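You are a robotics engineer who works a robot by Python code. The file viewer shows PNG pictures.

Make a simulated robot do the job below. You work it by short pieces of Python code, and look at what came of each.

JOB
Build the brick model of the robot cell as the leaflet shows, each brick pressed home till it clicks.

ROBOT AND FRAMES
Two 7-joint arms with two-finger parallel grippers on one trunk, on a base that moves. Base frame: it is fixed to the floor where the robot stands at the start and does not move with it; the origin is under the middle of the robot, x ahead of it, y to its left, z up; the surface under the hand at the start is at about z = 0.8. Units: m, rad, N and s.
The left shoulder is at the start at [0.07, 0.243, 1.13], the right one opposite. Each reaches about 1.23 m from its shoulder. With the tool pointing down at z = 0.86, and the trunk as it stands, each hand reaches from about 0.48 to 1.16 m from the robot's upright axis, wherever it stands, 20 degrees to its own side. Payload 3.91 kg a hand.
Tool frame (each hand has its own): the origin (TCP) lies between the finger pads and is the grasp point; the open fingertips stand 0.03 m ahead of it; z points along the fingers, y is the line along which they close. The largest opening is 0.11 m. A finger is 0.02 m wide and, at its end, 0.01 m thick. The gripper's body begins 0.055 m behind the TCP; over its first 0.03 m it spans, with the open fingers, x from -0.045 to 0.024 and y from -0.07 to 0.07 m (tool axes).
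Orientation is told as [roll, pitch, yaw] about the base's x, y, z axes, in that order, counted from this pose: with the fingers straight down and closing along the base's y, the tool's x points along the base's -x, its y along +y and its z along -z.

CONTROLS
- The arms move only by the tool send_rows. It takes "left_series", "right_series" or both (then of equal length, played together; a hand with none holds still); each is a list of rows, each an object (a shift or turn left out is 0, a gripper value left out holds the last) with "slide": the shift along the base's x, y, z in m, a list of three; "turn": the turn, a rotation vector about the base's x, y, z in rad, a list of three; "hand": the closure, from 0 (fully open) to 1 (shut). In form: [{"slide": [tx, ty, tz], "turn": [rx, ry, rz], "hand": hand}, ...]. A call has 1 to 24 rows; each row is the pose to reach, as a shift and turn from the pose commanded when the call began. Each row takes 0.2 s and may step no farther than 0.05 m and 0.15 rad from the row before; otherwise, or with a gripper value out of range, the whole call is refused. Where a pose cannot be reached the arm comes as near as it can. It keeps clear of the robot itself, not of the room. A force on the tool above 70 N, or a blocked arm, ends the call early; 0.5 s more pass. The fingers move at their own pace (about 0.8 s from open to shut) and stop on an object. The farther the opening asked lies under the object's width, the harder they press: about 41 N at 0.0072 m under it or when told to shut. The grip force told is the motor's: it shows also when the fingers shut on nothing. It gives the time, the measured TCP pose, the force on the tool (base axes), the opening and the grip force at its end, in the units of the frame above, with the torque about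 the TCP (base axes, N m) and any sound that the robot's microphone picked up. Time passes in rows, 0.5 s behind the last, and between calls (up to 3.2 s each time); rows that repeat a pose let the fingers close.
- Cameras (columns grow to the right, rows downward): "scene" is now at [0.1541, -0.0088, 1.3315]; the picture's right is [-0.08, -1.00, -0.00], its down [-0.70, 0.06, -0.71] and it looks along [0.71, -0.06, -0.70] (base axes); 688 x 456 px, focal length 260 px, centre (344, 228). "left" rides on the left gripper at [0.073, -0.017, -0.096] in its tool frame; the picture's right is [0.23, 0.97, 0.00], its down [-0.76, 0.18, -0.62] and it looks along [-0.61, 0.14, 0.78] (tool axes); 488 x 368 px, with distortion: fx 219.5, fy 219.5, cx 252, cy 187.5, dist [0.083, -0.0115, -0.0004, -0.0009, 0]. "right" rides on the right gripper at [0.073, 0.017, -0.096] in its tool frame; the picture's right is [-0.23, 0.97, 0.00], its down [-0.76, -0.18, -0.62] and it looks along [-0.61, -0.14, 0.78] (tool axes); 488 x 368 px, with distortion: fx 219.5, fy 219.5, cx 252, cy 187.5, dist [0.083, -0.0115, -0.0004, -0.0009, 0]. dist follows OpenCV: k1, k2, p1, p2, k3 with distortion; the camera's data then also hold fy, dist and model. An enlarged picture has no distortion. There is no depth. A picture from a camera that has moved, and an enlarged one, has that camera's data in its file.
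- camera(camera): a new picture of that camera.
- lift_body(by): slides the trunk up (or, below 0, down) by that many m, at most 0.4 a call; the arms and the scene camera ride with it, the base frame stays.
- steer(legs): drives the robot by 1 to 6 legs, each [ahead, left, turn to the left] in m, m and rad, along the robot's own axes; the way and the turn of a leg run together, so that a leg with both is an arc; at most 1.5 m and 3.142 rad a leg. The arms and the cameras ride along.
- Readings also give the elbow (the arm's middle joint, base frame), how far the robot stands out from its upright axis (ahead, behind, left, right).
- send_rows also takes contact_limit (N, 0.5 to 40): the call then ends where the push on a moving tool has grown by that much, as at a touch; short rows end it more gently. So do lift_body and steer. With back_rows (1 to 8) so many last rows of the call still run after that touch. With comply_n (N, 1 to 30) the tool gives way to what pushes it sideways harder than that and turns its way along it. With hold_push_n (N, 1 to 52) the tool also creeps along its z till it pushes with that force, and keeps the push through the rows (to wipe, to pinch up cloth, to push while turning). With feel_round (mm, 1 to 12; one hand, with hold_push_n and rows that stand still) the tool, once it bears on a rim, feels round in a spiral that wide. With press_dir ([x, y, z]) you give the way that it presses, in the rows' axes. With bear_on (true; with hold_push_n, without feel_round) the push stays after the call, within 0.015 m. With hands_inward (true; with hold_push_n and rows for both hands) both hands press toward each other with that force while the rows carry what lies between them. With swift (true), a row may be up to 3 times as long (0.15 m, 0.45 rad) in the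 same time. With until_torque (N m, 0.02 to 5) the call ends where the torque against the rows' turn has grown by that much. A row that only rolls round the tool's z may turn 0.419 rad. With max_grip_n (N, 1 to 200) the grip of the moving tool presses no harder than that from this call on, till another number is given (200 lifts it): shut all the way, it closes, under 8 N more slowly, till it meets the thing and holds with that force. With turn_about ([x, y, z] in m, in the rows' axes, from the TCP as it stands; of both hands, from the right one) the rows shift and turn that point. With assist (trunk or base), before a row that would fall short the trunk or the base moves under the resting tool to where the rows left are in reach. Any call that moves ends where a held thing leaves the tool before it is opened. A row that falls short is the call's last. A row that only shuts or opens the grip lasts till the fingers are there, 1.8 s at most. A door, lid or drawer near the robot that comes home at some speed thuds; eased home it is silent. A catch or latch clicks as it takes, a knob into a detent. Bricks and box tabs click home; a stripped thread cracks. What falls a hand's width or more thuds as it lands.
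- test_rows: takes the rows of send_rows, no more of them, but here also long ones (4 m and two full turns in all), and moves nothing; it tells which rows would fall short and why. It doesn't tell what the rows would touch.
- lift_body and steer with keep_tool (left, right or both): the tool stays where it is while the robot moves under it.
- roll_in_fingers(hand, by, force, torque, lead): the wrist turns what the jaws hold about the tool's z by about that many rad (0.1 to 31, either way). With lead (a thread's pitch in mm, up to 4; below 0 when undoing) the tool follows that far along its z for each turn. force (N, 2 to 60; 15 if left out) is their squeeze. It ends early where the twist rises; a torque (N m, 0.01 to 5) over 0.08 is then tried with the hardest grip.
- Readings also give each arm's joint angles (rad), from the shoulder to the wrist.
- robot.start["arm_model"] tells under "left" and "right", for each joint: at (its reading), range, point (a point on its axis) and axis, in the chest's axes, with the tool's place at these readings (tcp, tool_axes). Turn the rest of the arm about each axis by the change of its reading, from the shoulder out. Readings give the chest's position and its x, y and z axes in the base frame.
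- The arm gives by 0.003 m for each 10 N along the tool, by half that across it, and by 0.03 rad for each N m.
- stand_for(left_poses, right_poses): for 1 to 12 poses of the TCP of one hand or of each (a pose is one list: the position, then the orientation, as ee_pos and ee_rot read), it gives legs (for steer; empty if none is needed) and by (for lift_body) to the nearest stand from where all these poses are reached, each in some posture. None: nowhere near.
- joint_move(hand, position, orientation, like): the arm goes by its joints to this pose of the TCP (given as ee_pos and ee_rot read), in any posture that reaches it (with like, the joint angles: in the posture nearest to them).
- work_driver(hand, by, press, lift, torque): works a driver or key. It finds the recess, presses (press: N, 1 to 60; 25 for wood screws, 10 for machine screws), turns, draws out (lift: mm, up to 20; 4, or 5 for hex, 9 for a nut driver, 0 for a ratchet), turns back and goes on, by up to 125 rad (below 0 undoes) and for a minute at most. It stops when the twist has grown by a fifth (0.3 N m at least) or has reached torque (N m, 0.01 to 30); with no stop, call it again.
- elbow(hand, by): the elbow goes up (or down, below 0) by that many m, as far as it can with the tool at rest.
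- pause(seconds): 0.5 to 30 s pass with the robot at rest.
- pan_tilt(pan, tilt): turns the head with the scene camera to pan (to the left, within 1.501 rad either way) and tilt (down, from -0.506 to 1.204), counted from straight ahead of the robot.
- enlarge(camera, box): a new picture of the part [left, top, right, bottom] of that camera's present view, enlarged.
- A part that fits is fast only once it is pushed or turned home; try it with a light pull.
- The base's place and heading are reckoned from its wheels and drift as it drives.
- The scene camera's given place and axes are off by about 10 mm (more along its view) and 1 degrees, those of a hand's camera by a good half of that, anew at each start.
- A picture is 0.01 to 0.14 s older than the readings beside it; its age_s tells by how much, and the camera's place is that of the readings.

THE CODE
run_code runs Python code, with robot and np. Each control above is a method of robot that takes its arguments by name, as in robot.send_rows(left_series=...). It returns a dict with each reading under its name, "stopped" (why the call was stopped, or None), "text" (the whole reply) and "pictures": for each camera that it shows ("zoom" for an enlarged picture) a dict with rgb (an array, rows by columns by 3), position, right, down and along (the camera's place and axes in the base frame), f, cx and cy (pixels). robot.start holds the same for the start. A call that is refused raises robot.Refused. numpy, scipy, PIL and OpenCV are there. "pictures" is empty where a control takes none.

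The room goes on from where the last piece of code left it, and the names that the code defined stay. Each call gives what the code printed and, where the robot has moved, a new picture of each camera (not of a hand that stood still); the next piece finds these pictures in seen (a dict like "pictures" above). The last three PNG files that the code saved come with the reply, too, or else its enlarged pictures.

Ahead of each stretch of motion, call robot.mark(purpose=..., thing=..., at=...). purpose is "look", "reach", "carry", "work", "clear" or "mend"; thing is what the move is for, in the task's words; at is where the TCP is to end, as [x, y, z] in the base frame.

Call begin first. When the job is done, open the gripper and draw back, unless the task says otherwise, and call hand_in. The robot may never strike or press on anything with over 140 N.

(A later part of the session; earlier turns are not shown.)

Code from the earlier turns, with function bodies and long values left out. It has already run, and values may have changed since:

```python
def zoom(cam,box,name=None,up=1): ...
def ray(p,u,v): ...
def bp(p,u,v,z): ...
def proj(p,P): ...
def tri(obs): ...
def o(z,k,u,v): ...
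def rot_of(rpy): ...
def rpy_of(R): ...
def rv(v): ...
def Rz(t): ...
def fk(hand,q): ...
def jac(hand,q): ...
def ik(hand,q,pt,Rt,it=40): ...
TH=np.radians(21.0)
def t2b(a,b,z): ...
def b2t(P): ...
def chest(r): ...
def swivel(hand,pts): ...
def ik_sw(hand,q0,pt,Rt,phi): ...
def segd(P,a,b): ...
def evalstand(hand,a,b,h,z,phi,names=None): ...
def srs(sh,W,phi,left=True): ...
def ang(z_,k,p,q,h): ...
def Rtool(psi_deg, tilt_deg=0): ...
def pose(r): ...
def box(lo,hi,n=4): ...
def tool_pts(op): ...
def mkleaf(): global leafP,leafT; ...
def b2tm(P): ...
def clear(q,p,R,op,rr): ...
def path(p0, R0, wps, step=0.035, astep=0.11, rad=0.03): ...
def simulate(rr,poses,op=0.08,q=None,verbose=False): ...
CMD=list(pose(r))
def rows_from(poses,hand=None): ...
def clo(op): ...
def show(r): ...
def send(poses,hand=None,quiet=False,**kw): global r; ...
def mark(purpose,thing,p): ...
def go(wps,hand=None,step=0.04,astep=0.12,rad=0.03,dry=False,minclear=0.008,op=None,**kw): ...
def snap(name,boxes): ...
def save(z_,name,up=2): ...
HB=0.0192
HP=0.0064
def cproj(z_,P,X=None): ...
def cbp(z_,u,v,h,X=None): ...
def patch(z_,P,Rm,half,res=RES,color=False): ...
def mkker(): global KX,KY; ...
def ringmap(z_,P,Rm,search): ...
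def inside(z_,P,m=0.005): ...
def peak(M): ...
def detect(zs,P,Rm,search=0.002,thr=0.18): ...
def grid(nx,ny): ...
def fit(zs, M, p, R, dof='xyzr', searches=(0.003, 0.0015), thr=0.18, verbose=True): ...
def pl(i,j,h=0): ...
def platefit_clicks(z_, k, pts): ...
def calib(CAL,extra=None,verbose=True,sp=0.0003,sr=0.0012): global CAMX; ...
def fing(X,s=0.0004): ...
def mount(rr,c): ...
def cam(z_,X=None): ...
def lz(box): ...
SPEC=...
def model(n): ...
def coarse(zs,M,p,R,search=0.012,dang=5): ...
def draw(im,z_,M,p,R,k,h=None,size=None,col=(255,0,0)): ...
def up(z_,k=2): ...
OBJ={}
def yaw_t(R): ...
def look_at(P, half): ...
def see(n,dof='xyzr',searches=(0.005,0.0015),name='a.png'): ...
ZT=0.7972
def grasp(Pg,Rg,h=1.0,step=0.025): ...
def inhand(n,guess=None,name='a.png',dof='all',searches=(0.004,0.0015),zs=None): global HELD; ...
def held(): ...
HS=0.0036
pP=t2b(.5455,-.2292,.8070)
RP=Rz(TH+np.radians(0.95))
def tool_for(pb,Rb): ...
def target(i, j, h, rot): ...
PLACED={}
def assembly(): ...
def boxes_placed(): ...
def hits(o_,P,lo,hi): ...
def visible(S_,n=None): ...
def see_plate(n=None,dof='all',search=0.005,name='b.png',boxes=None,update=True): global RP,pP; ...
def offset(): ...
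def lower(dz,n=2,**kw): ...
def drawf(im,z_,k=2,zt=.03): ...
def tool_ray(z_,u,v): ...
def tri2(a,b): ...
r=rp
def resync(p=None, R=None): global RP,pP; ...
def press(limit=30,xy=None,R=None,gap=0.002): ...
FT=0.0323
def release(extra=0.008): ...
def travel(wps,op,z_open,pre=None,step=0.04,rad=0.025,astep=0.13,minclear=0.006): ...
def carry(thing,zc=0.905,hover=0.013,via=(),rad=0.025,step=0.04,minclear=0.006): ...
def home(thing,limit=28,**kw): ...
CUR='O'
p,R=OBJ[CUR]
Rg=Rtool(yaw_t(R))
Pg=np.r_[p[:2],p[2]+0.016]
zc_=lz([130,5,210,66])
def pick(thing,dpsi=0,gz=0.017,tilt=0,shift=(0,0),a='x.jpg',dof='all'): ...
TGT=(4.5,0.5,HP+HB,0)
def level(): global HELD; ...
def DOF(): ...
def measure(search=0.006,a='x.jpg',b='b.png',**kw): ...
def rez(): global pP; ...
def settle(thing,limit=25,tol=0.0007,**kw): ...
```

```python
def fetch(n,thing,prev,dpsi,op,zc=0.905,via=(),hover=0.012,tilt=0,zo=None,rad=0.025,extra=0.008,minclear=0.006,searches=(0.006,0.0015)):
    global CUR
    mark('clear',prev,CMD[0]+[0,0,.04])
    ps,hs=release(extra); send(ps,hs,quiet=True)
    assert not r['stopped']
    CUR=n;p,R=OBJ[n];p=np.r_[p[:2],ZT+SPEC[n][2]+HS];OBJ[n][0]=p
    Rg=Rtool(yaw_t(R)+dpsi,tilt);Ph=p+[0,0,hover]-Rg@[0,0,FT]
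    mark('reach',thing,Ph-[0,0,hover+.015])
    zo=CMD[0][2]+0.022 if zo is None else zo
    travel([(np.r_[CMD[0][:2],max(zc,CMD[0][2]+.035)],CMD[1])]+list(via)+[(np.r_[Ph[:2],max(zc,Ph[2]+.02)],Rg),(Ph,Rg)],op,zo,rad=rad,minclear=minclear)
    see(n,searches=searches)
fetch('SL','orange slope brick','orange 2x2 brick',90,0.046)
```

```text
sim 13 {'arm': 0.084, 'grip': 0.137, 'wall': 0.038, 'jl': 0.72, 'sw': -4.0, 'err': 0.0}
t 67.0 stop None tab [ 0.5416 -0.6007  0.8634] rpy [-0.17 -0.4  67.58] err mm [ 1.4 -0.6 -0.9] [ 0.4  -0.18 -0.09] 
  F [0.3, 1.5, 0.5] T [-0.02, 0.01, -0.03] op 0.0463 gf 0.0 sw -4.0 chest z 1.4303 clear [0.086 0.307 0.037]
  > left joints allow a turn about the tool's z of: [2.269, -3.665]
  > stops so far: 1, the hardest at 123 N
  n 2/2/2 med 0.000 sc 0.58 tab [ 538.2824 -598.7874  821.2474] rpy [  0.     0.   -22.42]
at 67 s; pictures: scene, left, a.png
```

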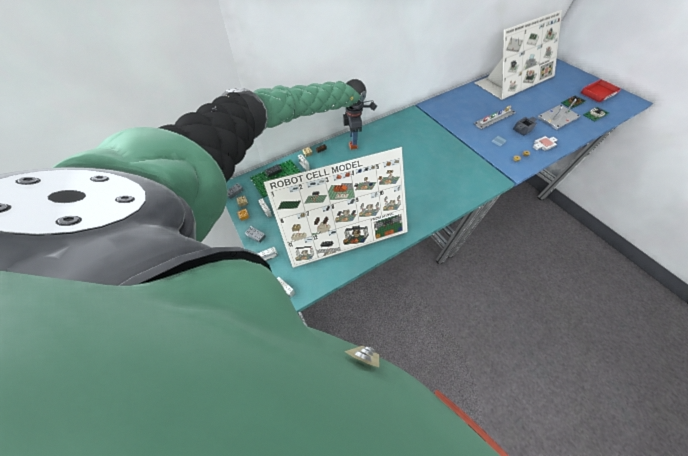

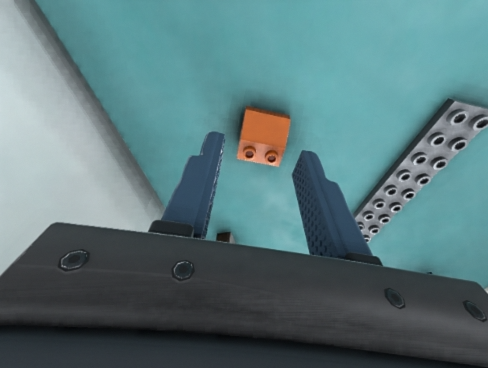

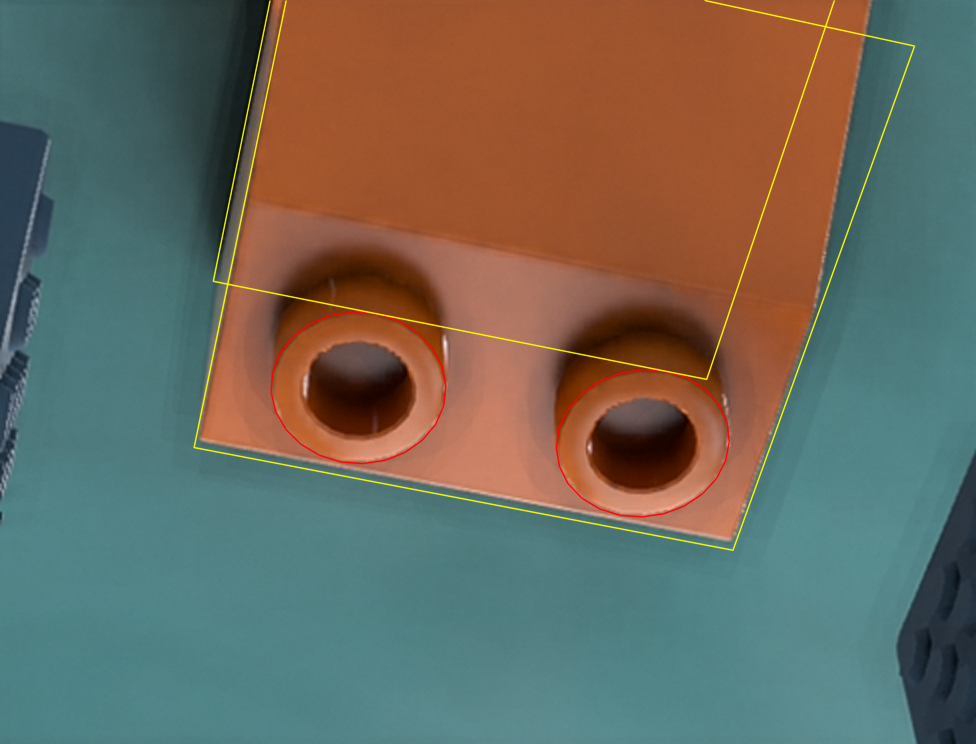

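```python
def carry(thing,zc=0.905,hover=0.014,via=(),rad=0.025,step=0.04,minclear=0.006,off=(0,0)):
    pb,Rb=target(*TGT);Pt,Rt=tool_for(pb,Rb)
    mark('carry',thing,Pt); Pt=Pt+RP@[off[0],off[1],0]
    travel([(np.r_[CMD[0][:2],zc],CMD[1])]+list(via)+[(np.r_[Pt[:2],max(zc,Pt[2]+hover+.02)],Rt),(Pt+[0,0,hover],Rt)],None,0,rad=rad,step=step,minclear=minclear)
pick('orange slope brick',90,gz=0.0165,dof='xyzr',a='a.png')
assert 0.029<r['left_opening']<0.033 and HELD[0][2]>0.0143
TGT=(6.5,0.5,HP+HB,0)
carry('orange slope brick',off=(0,-0.005),hover=0.016)
measure();
```

```text
t 68.8 stop None tab [ 0.5394 -0.5993  0.8385] rpy [ 0.06 -0.17 67.75] err mm [ 0.9 -0.1  0.8] [0.17 0.05 0.17] 
  F [0.2, 0.7, -0.1] T [-0.02, 0.04, -0.01] op 0.0304 gf 40.7 sw -4.0 chest z 1.4303 clear [0.072 0.314 0.039]
  > left_mean force: [0.1, 0.01, -0.06]
  > left joints allow a turn about the tool's z of: [2.269, -3.665]
  > stops so far: 1, the hardest at 123 N
  n 2/2/2 med 0.000 sc 0.56 tab [ 538.4776 -598.2205  820.7041] rpy [  0.     0.   -23.03]
  in tool mm [-0.5985  0.3358 17.0433]
sim 12 {'arm': 0.084, 'grip': 0.178, 'wall': 0.04, 'jl': 0.72, 'sw': 18.0, 'err': 0.0}
t 72.3 stop None tab [ 0.5006 -0.2515  0.8658] rpy [-0.11  0.   92.33] err mm [-0.2  1.   0.1] [ 0.2  -0.01  0.02] 
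  F [-0.3, 0.4, -0.2] T [0.0, -0.02, -0.02] op 0.0304 gf 41.0 sw 18.0 chest z 1.4293 clear [0.12  0.186 0.089]
  > left joints allow a turn about the tool's z of: [2.967, -2.967]
  > stops so far: 1, the hardest at 123 N
  n 2/2/2 med 0.000 sc 0.63 tab [ 500.2828 -252.8372  849.7092] rpy [-0.17 -0.03  1.74]
  in tool mm [ 0.3107  0.2002 15.9775]
  n 48/49/49 med 0.075 sc 0.68 tab [ 546.628  -229.2759  808.2592] rpy [-0.09  0.12  1.84]
offset of underside from home mm [ 0.9  -6.16 15.72] deg [-0.09 -0.15 -0.1 ]
at 72 s; pictures: scene, left, a.png, b.png
```

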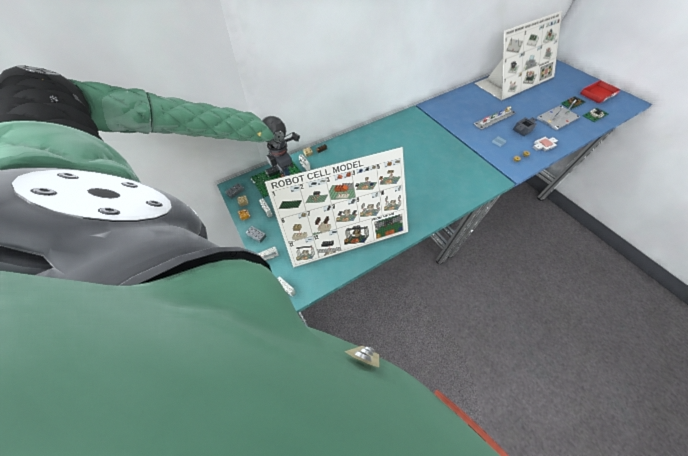

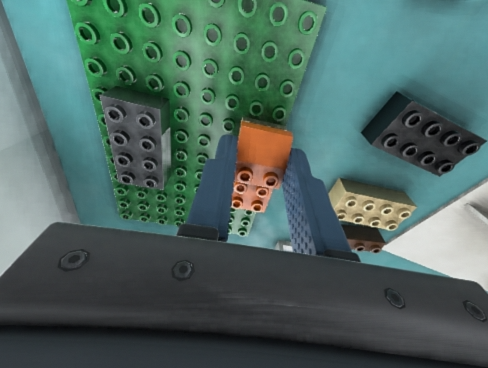

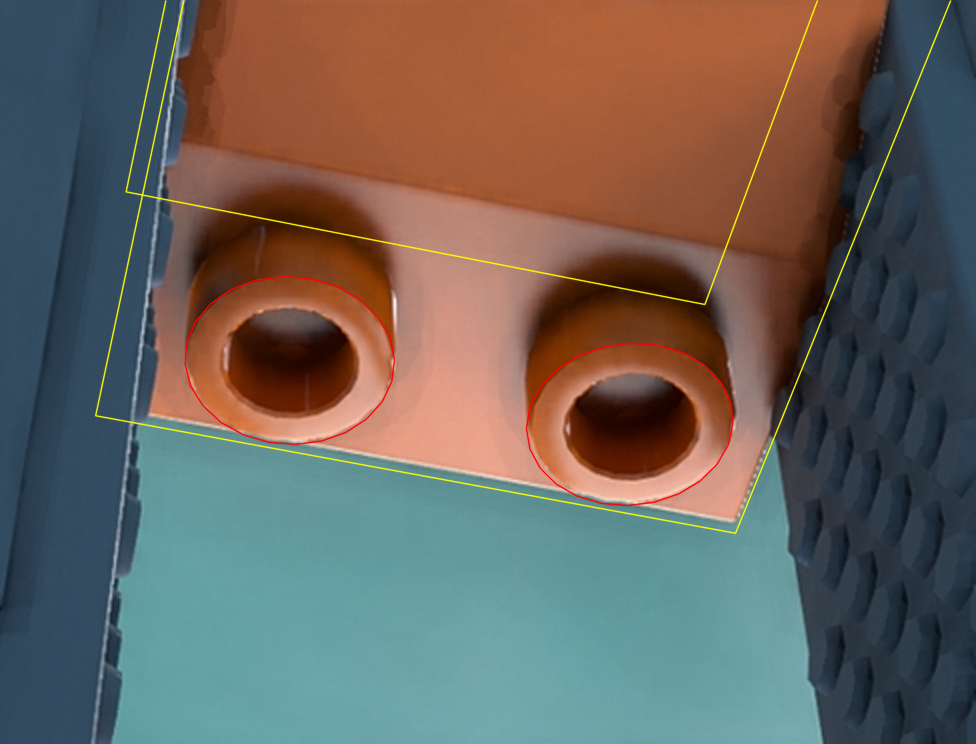

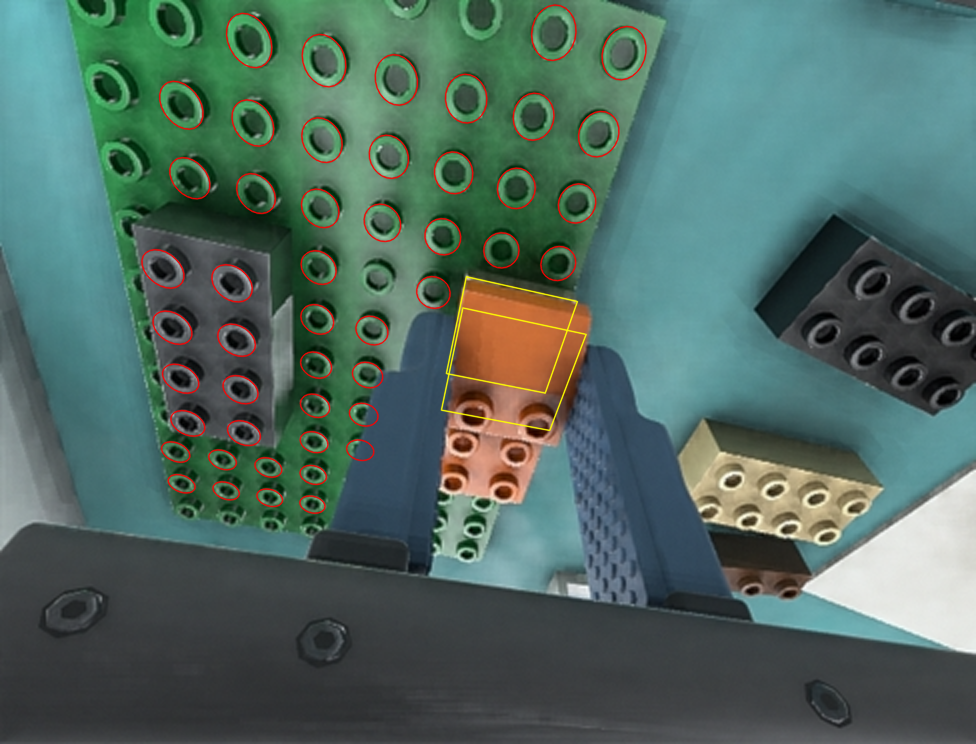

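```python
HELD=(np.array([-0.00015,0.00025,0.0165]),HELD[1])
def DOF(): return 'all' if len(model(CUR))>=8 else ('xyr' if CUR=='SL' else 'xyzr')
def inhand(n,guess=None,name='a.png',dof='all',searches=(0.004,0.0015),zs=None):
    global HELD
    p,R=guess if guess is not None else held()
    M=model(n)
    if zs is None: zs=[look_at(p+grid(*SPEC[n][:2])@R.T,0.012)]
    if guess is not None or searches[0]>0.003: p,R,s=coarse(zs,M,p,R,searches[0],3)
    p,R,ob=fit(zs,M,p,R,'xyzr' if dof=='all' else dof,(0.0025,),verbose=False)
    p,R,ob=fit(zs,M,p,R,dof,searches[1:])
    HELD=(CMD[1].T@(p-CMD[0]),CMD[1].T@R); print('  in tool mm',HELD[0]*1e3)
    z_=zs[0];im=up(z_);draw(im,z_,M,p,R,2,SPEC[n][2],SPEC[n][:2]);save(im,name,1);return p,R
def lower(dz,n=2,off=(0,0),**kw):
    pb,Rb=target(*TGT);Pt,Rt=tool_for(pb+RP@[off[0],off[1],dz],Rb)
    p0=CMD[0].copy()
    poses=[(Pt,Rt)] if n==1 else [(np.r_[p0[:2]+(Pt[:2]-p0[:2])*(1 if off==(0,0) else .6),p0[2]+(Pt[2]-p0[2])*.7],Rt),(Pt,Rt)]
    return send(poses,**kw)
inhand(CUR,dof='xyr',name='x.jpg')
lower(0.006,off=(0,-0.0002))
measure(0.003,a='a.png');
```

```text
n 2/2/2 med 0.016 sc 0.65 tab [ 500.1838 -252.4618  849.1856] rpy [-0.17 -0.03  1.85]
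  in tool mm [-0.07    0.2841 16.5   ]
t 73.0 stop None tab [ 0.4998 -0.2457  0.8564] rpy [-0.11  0.   92.33] err mm [-0.2  1.3 -0.1] [ 0.17 -0.18  0.03] 
  F [-0.7, 0.4, -0.2] T [-0.03, 0.03, -0.01] op 0.0304 gf 40.7 sw 19.0 chest z 1.4293 clear [0.118 0.189 0.09 ]
  > left joints allow a turn about the tool's z of: [2.967, -2.967]
  > stops so far: 1, the hardest at 123 N
  n 2/2/2 med 0.010 sc 0.66 tab [ 499.2255 -246.9579  839.9821] rpy [-0.09  0.12  1.86]
  in tool mm [-0.0695  0.2943 16.5   ]
  n 43/45/45 med 0.062 sc 0.69 tab [ 546.1568 -228.6025  807.2585] rpy [-0.02  0.3   1.81]
offset of underside from home mm [ 0.41 -0.9   6.87] deg [-0.07 -0.18  0.05]
at 73 s; pictures: scene, left, a.png, b.png
```

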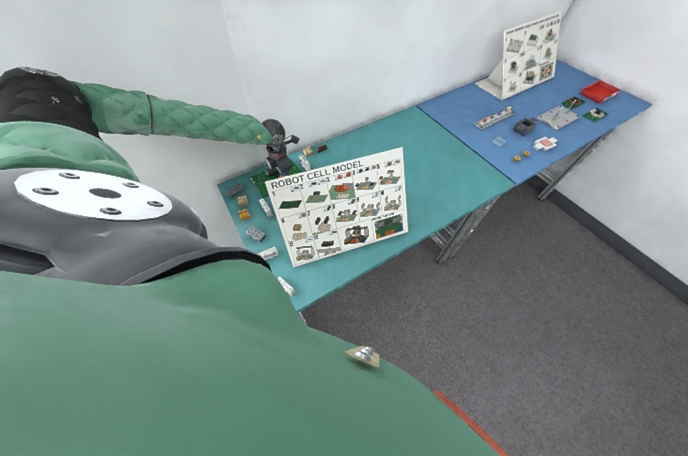

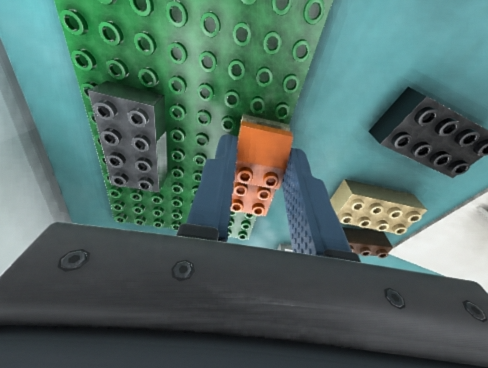

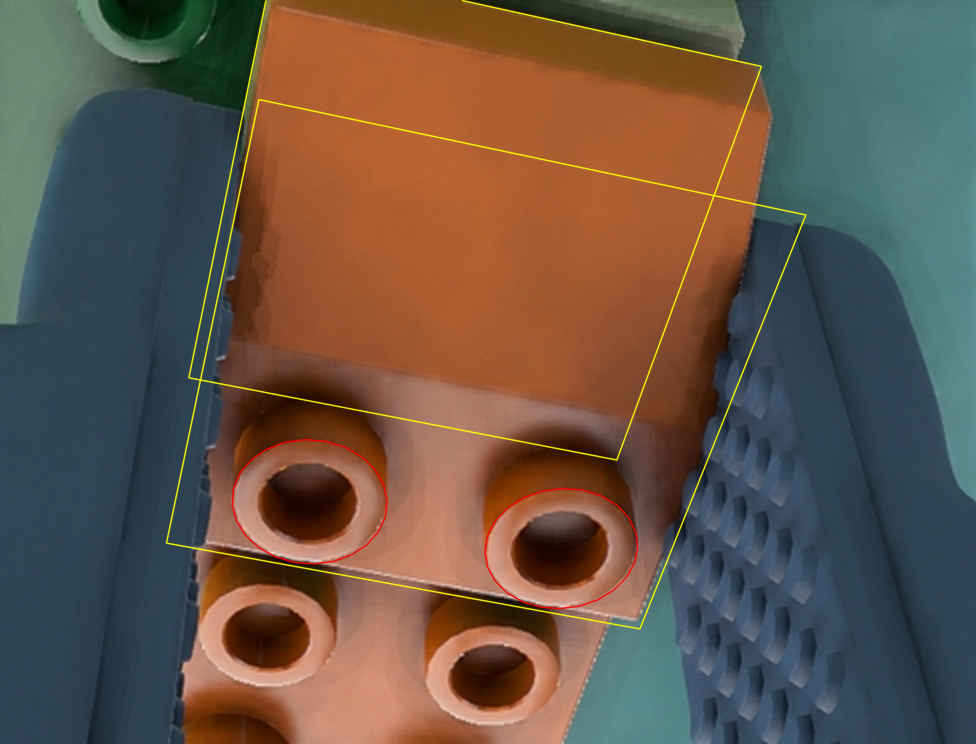

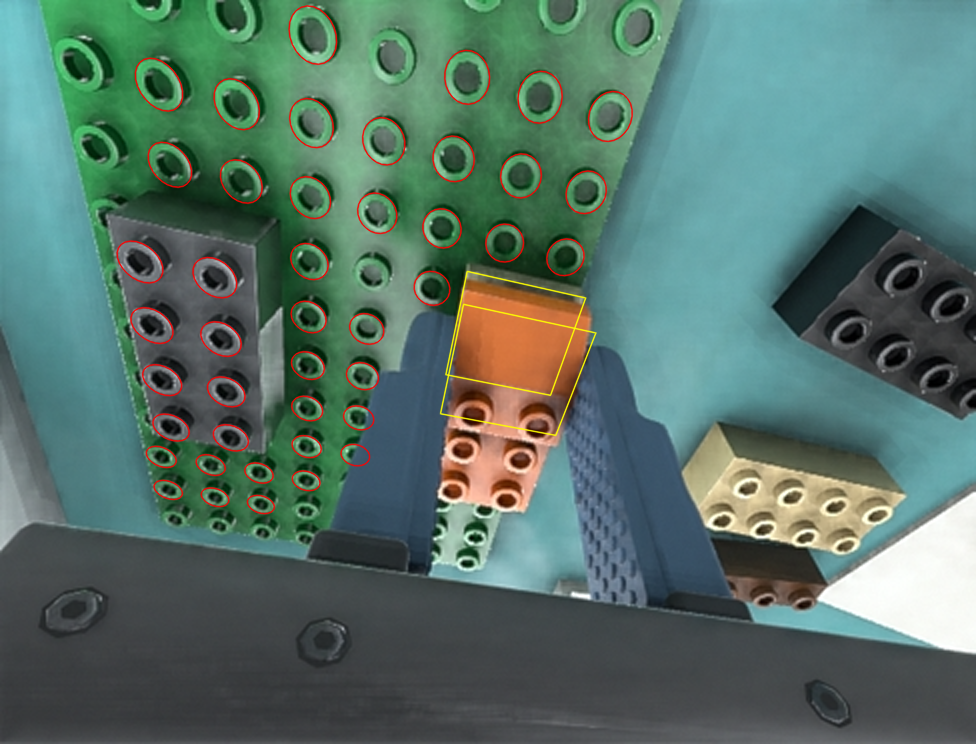

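```python
def press(limit=30,xy=None,R=None,gap=0.002):
    p0=CMD[0].copy();R=CMD[1].copy() if R is None else R;xy=p0[:2] if xy is None else xy
    D=gap+limit*0.0003+0.004
    d0=max(0.0005,gap-0.005); n=int(np.ceil((D-d0)/0.0035))
    send([(np.r_[xy,p0[2]-d0-(D-d0)*k/n],R) for k in range(0,n+1)],contact_limit=limit)
    if r['stopped']: CMD[0]=np.r_[xy,r['left_ee_pos'][2]-0.0005]
    return r
def finish(thing,limit,**kw):
    home(thing,limit,**kw)
    if 'click' in r['text']: PLACED[CUR]=TGT; rez(); print('HOME',CUR)
finish('orange slope brick',22)
```

```text
t 74.7 stop stopped in row 6 (left hand): the force on the tool changed by as much as was asked; the commanded pose now lies on the row's line, as far along as the tool got tab [ 0.5007 -0.2464  0.8503] rpy [ 0.29 -0.17 92.39] err mm [ 1.4  0.3 11.3] [0.18 0.07 0.14] 
  F [-1.0, -0.4, 4.5] T [-0.01, -0.15, -0.01] op 0.0304 gf 41.1 sw 19.0 chest z 1.4292 clear [0.118 0.193 0.089]
  > left joints allow a turn about the tool's z of: [2.967, -2.967]
  > heard: click
  > stops so far: 1, the hardest at 123 N
  > stopped in row 6 (left hand): the force on the tool changed by as much as was asked; the commanded pose now lies on the row's line, as far along as the tool got
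  n 2/2/2 med 0.016 sc 0.67 tab [ 498.7999 -246.0961  833.3017] rpy [-0.02  0.3   1.79]
  in tool mm [-0.073   0.3132 16.5001]
  n 41/42/42 med 0.045 sc 0.69 tab [ 546.2373 -228.7326  807.7135] rpy [-0.06  0.16  1.9 ]
offset of underside from home mm [-0.11  0.21 -0.17] deg [ 0.04  0.13 -0.1 ]
HOME SL
at 75 s; pictures: scene, left, b.png
```

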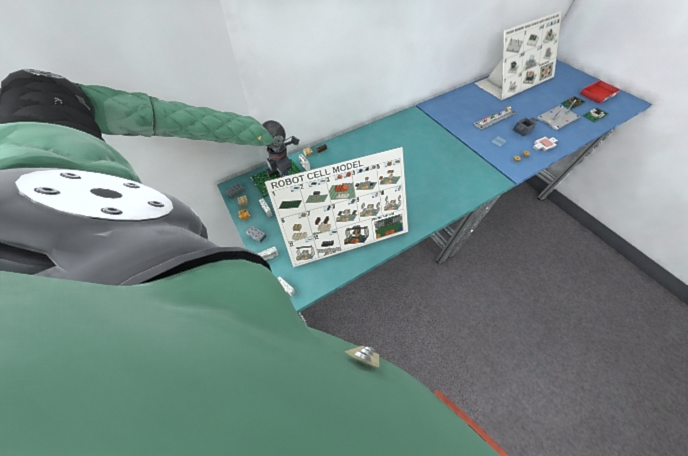

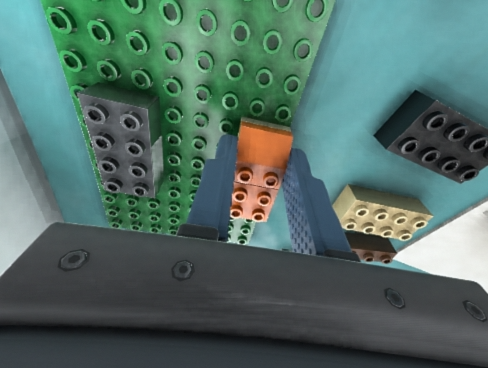

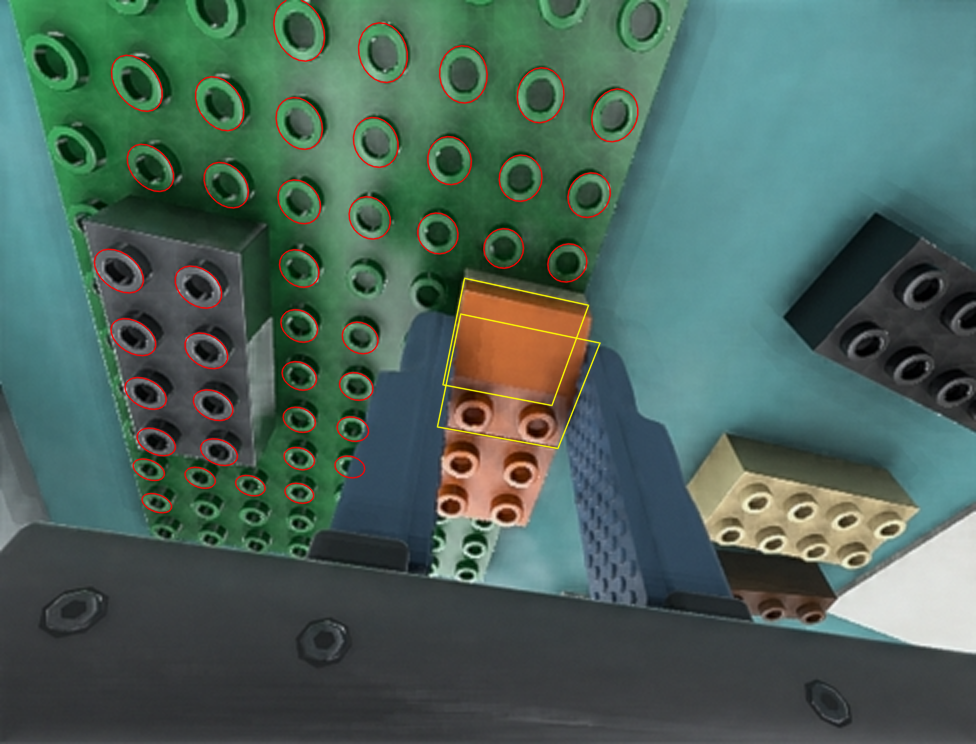

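```python
OBJ['U'][0]+=Rz(TH)@[.003,0,0]
fetch('U','blue 2x2 brick','orange slope brick',90,0.043,zc=0.895)
```

```text
sim 7 {'arm': 0.05, 'grip': 0.098, 'wall': 0.09, 'jl': 0.74, 'sw': 8.0, 'err': 0.0}
t 77.3 stop None tab [ 0.3772 -0.3632  0.8655] rpy [-0.11 -0.06 98.  ] err mm [-1.8 -0.3  1.2] [ 0.11 -0.07  0.17] 
  F [0.6, 0.0, 0.2] T [0.0, -0.03, 0.0] op 0.0433 gf 0.1 sw 8.0 chest z 1.4281 clear [0.05  0.103 0.134]
  > left joints allow a turn about the tool's z of: [3.316, -2.793]
  > stops so far: 1, the hardest at 123 N
  n 4/4/4 med 0.052 sc 0.54 tab [ 377.0394 -361.5066  820.1418] rpy [0.   0.   7.67]
at 77 s; pictures: scene, left, a.png
```

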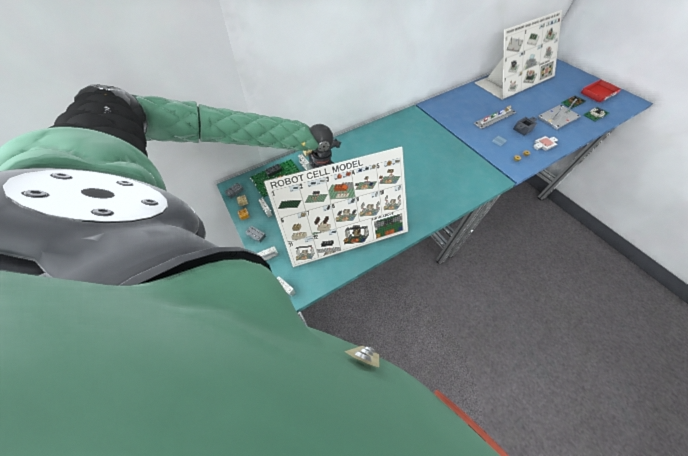

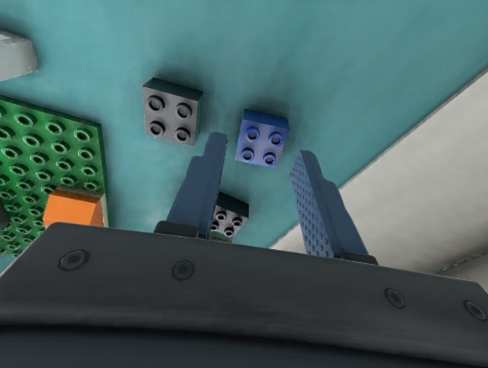

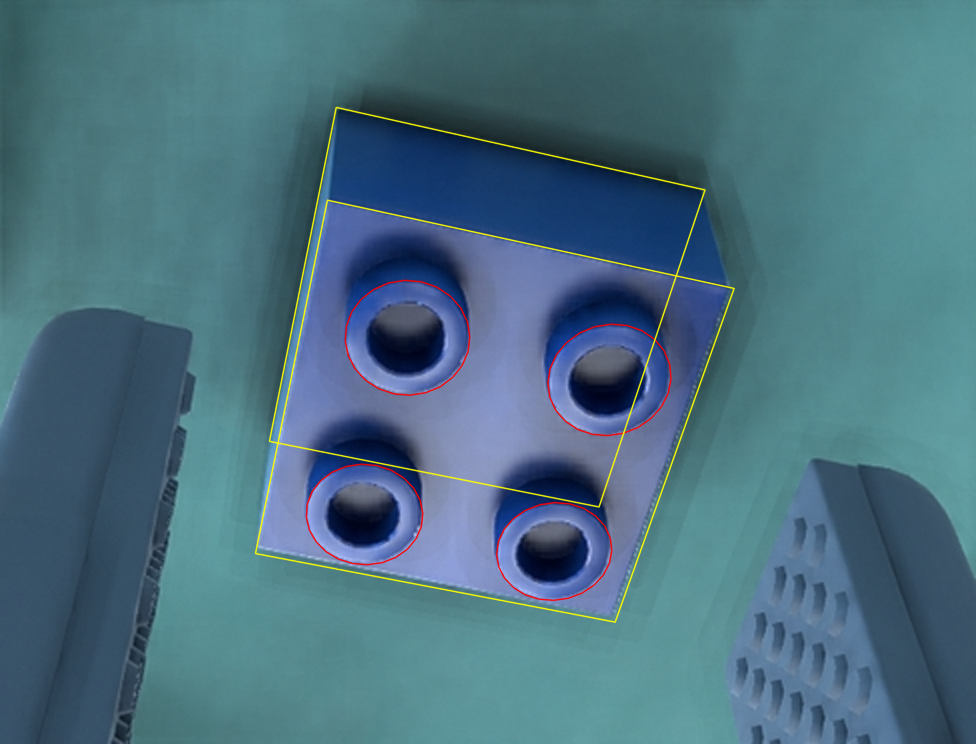

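```python
see('K2',name='x.jpg')
pick('blue 2x2 brick',90,dof='xyzr')
assert 0.029<r['left_opening']<0.033 and HELD[0][2]>0.0145
TGT=(10.5,0.5,HB,0)
carry('blue 2x2 brick',zc=0.888)
d,a=measure(b='c.png')
assert np.hypot(*d[:2])<0.005 and d[2]>0.007
def settle(thing,limit=25,tol=0.001,**kw):
    lower(0.006); d,a=measure(0.003,**kw)
    if np.hypot(*d[:2])>tol:
        lower(min(0.005,max(d[2]-0.0003,0.0045)),n=1); d,a=measure(0.003,**kw)
    if np.hypot(*d[:2])>tol*1.2: print('NOT ALIGNED');return
    finish(thing,limit,**kw)
settle('blue 2x2 brick',22)
```

```text
n 4/4/4 med 0.056 sc 0.56 tab [ 437.5501 -358.9735  820.7227] rpy [0.   0.   6.01]
t 78.9 stop None tab [ 0.3779 -0.361   0.8374] rpy [ 0.06 -0.17 98.12] err mm [0.4 0.6 0.3] [0.12 0.13 0.45] 
  F [-0.5, 0.1, 0.2] T [0.03, -0.01, -0.01] op 0.0301 gf 40.9 sw 8.0 chest z 1.4281 clear [0.043 0.116 0.138]
  > left_mean force: [0.05, 0.12, -0.16]
  > left joints allow a turn about the tool's z of: [3.316, -2.793]
  > stops so far: 1, the hardest at 123 N
  n 4/4/4 med 0.067 sc 0.57 tab [ 376.9216 -361.0943  820.2708] rpy [0.   0.   7.32]
  in tool mm [-0.4243  0.3618 16.871 ]
sim 6 {'arm': 0.048, 'grip': 0.105, 'wall': 0.088, 'jl': 0.75, 'sw': 13.0, 'err': 0.0}
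t 80.6 stop None tab [ 0.5008 -0.3111  0.8576] rpy [ 0.17  0.06 92.45] err mm [-0.4 -0.7  0.3] [-0.    0.01  0.21] 
  F [0.0, 0.7, 0.4] T [0.05, -0.02, -0.03] op 0.0301 gf 40.8 sw 13.0 chest z 1.429 clear [0.118 0.203 0.089]
  > left joints allow a turn about the tool's z of: [2.967, -2.967]
  > stops so far: 1, the hardest at 123 N
  n 4/4/4 med 0.061 sc 0.63 tab [ 501.0335 -310.431   840.6215] rpy [-0.06  0.16  2.02]
  in tool mm [-0.2471  0.3035 16.6703]
  n 25/26/27 med 0.063 sc 0.73 tab [ 547.5213 -227.5474  808.0316] rpy [-0.    0.01  1.89]
offset of underside from home mm [-1.26 -1.33 13.38] deg [-0.06  0.16  0.13]
t 81.4 stop None tab [ 0.5034 -0.3096  0.8489] rpy [ 0.17  0.06 92.45] err mm [ 0.9  0.1 -1. ] [-0.11  0.13  0.34] 
  F [-0.6, 0.5, -0.8] T [0.01, -0.01, 0.02] op 0.0301 gf 40.7 sw 14.0 chest z 1.429 clear [0.117 0.209 0.086]
  > left joints allow a turn about the tool's z of: [2.967, -2.967]
  > stops so far: 1, the hardest at 123 N
  n 4/4/4 med 0.071 sc 0.63 tab [ 502.4339 -309.5623  833.9903] rpy [-0.    0.01  2.31]
  in tool mm [ 0.2425  0.0717 15.9255]
  n 24/25/25 med 0.060 sc 0.72 tab [ 546.598  -227.7484  809.334 ] rpy [-0.01 -0.11  1.71]
offset of underside from home mm [ 1.42 -0.46  5.52] deg [0.01 0.12 0.6 ]
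t 81.8 stop None tab [ 0.5006 -0.3084  0.8494] rpy [ 0.06 -0.4  91.93] err mm [-0.5  0.3  0. ] [0.32 0.31 0.43] 
  F [-0.1, 0.4, 0.5] T [-0.02, 0.0, -0.01] op 0.0301 gf 40.8 sw 14.0 chest z 1.429 clear [0.115 0.207 0.089]
  > left joints allow a turn about the tool's z of: [2.967, -2.967]
  > stops so far: 1, the hardest at 123 N
  n 4/4/4 med 0.067 sc 0.63 tab [ 500.9496 -309.1299  833.4547] rpy [-0.01 -0.11  1.69]
  in tool mm [ 0.2334  0.0804 15.9352]
  n 24/25/25 med 0.055 sc 0.74 tab [ 547.2938 -227.2619  807.8104] rpy [-0.41 -0.03  1.66]
offset of underside from home mm [-0.65 -0.52  5.89] deg [ 0.39 -0.08  0.03]
t 83.5 stop stopped in row 6 (left hand): the force on the tool changed by as much as was asked; the commanded pose now lies on the row's line, as far along as the tool got tab [ 0.5029 -0.3108  0.8487] rpy [ 0.06  0.11 91.41] err mm [ 2.1 -2.  15.8] [ 0.24  0.19 -0.06] 
  F [-0.2, -1.4, 3.6] T [-0.05, 0.04, 0.02] op 0.0301 gf 40.7 sw 14.0 chest z 1.4288 clear [0.116 0.21  0.087]
  > left joints allow a turn about the tool's z of: [2.967, -2.967]
  > stops so far: 1, the hardest at 123 N
  > stopped in row 6 (left hand): the force on the tool changed by as much as was asked; the commanded pose now lies on the row's line, as far along as the tool got
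  n 4/4/4 med 0.056 sc 0.66 tab [ 501.6089 -308.4711  832.2428] rpy [-0.41 -0.03  1.51]
  in tool mm [ 0.2256  0.0859 15.9592]
  n 24/25/25 med 0.065 sc 0.71 tab [ 545.4001 -226.5641  808.2587] rpy [-0.37 -0.18  2.18]
offset of underside from home mm [ 1.14 -0.35  4.41] deg [-0.04  0.15 -0.66]
at 83 s; pictures: scene, left, c.png, b.png
```

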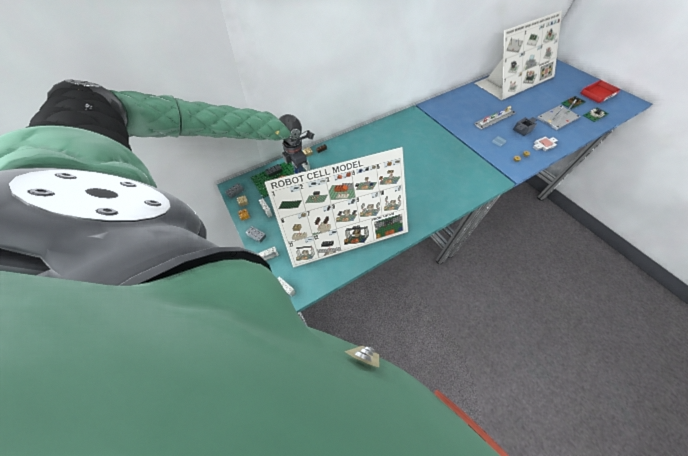

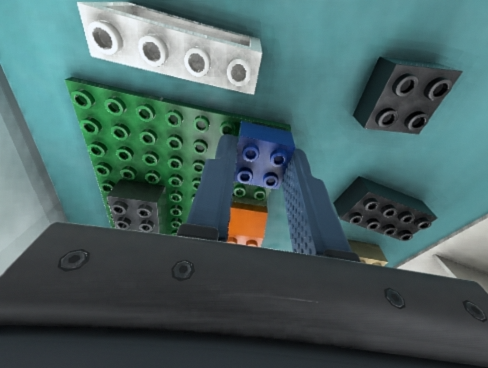

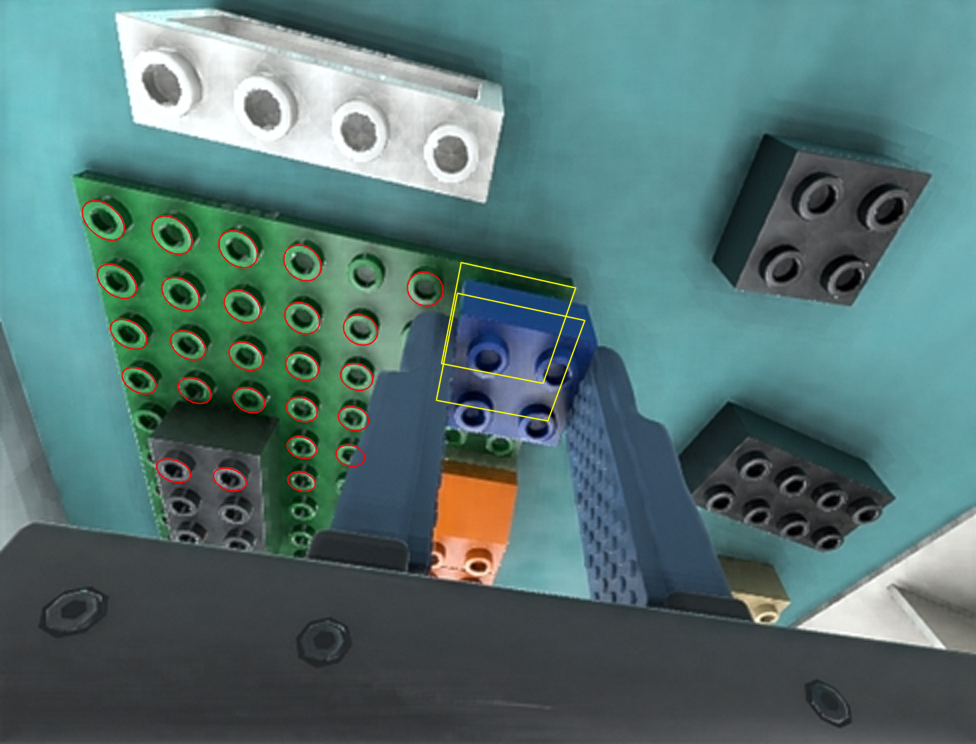

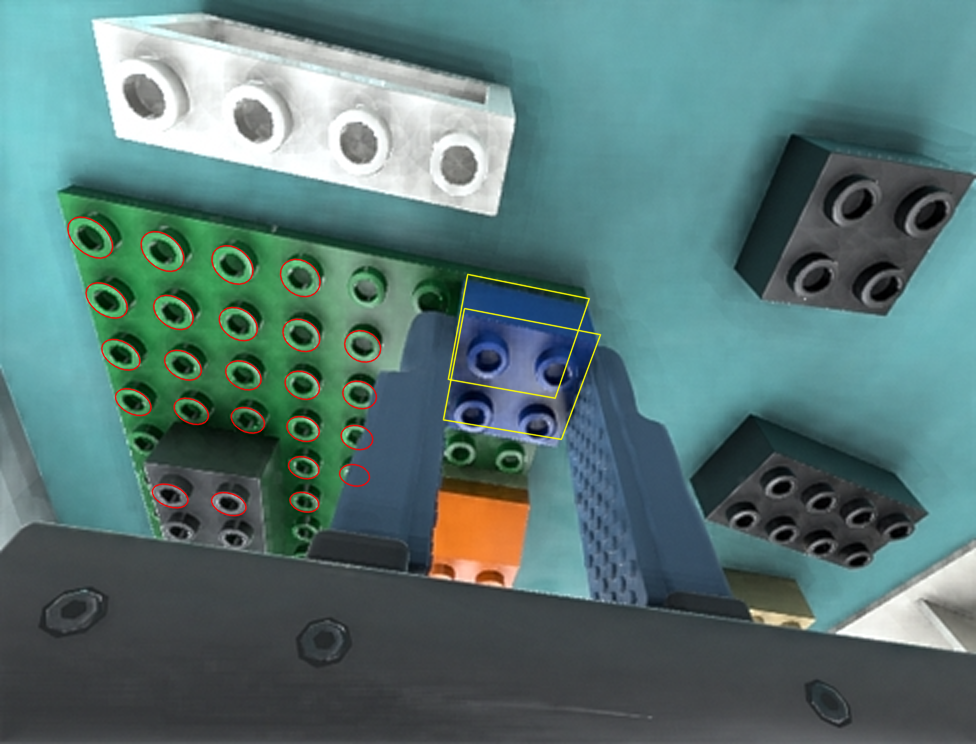

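```python
mark('mend','blue 2x2 brick',CMD[0]-[0,0,.004])
send([(CMD[0]+RP@[-0.0011,0,0.0016],CMD[1].copy())])
measure(0.003,b='x.jpg')
def feel(force=22,w=2):
    z0=r['left_ee_pos'][2]
    send([(CMD[0].copy(),CMD[1].copy())]*2,hold_push_n=force,feel_round=w,press_dir=[0,0,-1])
    CMD[0]=np.r_[CMD[0][:2],r['left_ee_pos'][2]]
feel()
measure(0.005,a='a.png');
```

```text
t 84.0 stop None tab [ 0.5012 -0.3082  0.8484] rpy [-0.06  0.11 91.41] err mm [ 0.6  0.2 -1.4] [ 0.28  0.09 -0.06] 
  F [-0.4, 0.1, 0.0] T [-0.03, -0.01, -0.01] op 0.0301 gf 41.4 sw 14.0 chest z 1.4289 clear [0.115 0.208 0.089]
  > left joints allow a turn about the tool's z of: [2.967, -2.967]
  > stops so far: 1, the hardest at 123 N
  n 4/4/4 med 0.070 sc 0.64 tab [ 500.534  -308.5367  833.91  ] rpy [-0.41 -0.03  1.65]
  in tool mm [ 0.2607  0.0571 15.8888]
  n 23/24/24 med 0.046 sc 0.75 tab [ 545.853  -228.0563  809.4813] rpy [-0.21  0.04  2.16]
offset of underside from home mm [-0.31  1.12  4.9 ] deg [-0.2  -0.07 -0.51]
t 101.0 stop None tab [ 0.4997 -0.3101  0.8491] rpy [-0.11  0.4  91.01] err mm [-0.2 -2.1 -0.7] [ 0.04 -0.07 -0.46] 
  F [2.0, -0.3, 5.7] T [-0.03, -0.03, 0.02] op 0.0301 gf 40.9 sw 13.0 chest z 1.4298 clear [0.113 0.206 0.091]
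  > left_mean force: [-0.18, 0.04, 7.82]
  > left joints allow a turn about the tool's z of: [2.967, -2.967]
  > the left tool went since the first touch: [-0.0018, -0.0026, 0.0]
  > stops so far: 1, the hardest at 123 N
  n 4/4/4 med 0.067 sc 0.66 tab [ 500.5094 -308.4666  833.1101] rpy [-0.41 -0.03  1.57]
  in tool mm [ 0.1892  0.08   15.9916]
  n 24/25/25 med 0.075 sc 0.73 tab [ 546.6547 -228.6947  809.292 ] rpy [0.02 0.21 1.7 ]
offset of underside from home mm [-0.49  1.47  4.47] deg [-0.43 -0.24 -0.14]
at 101 s; pictures: scene, left, a.png, b.png
```

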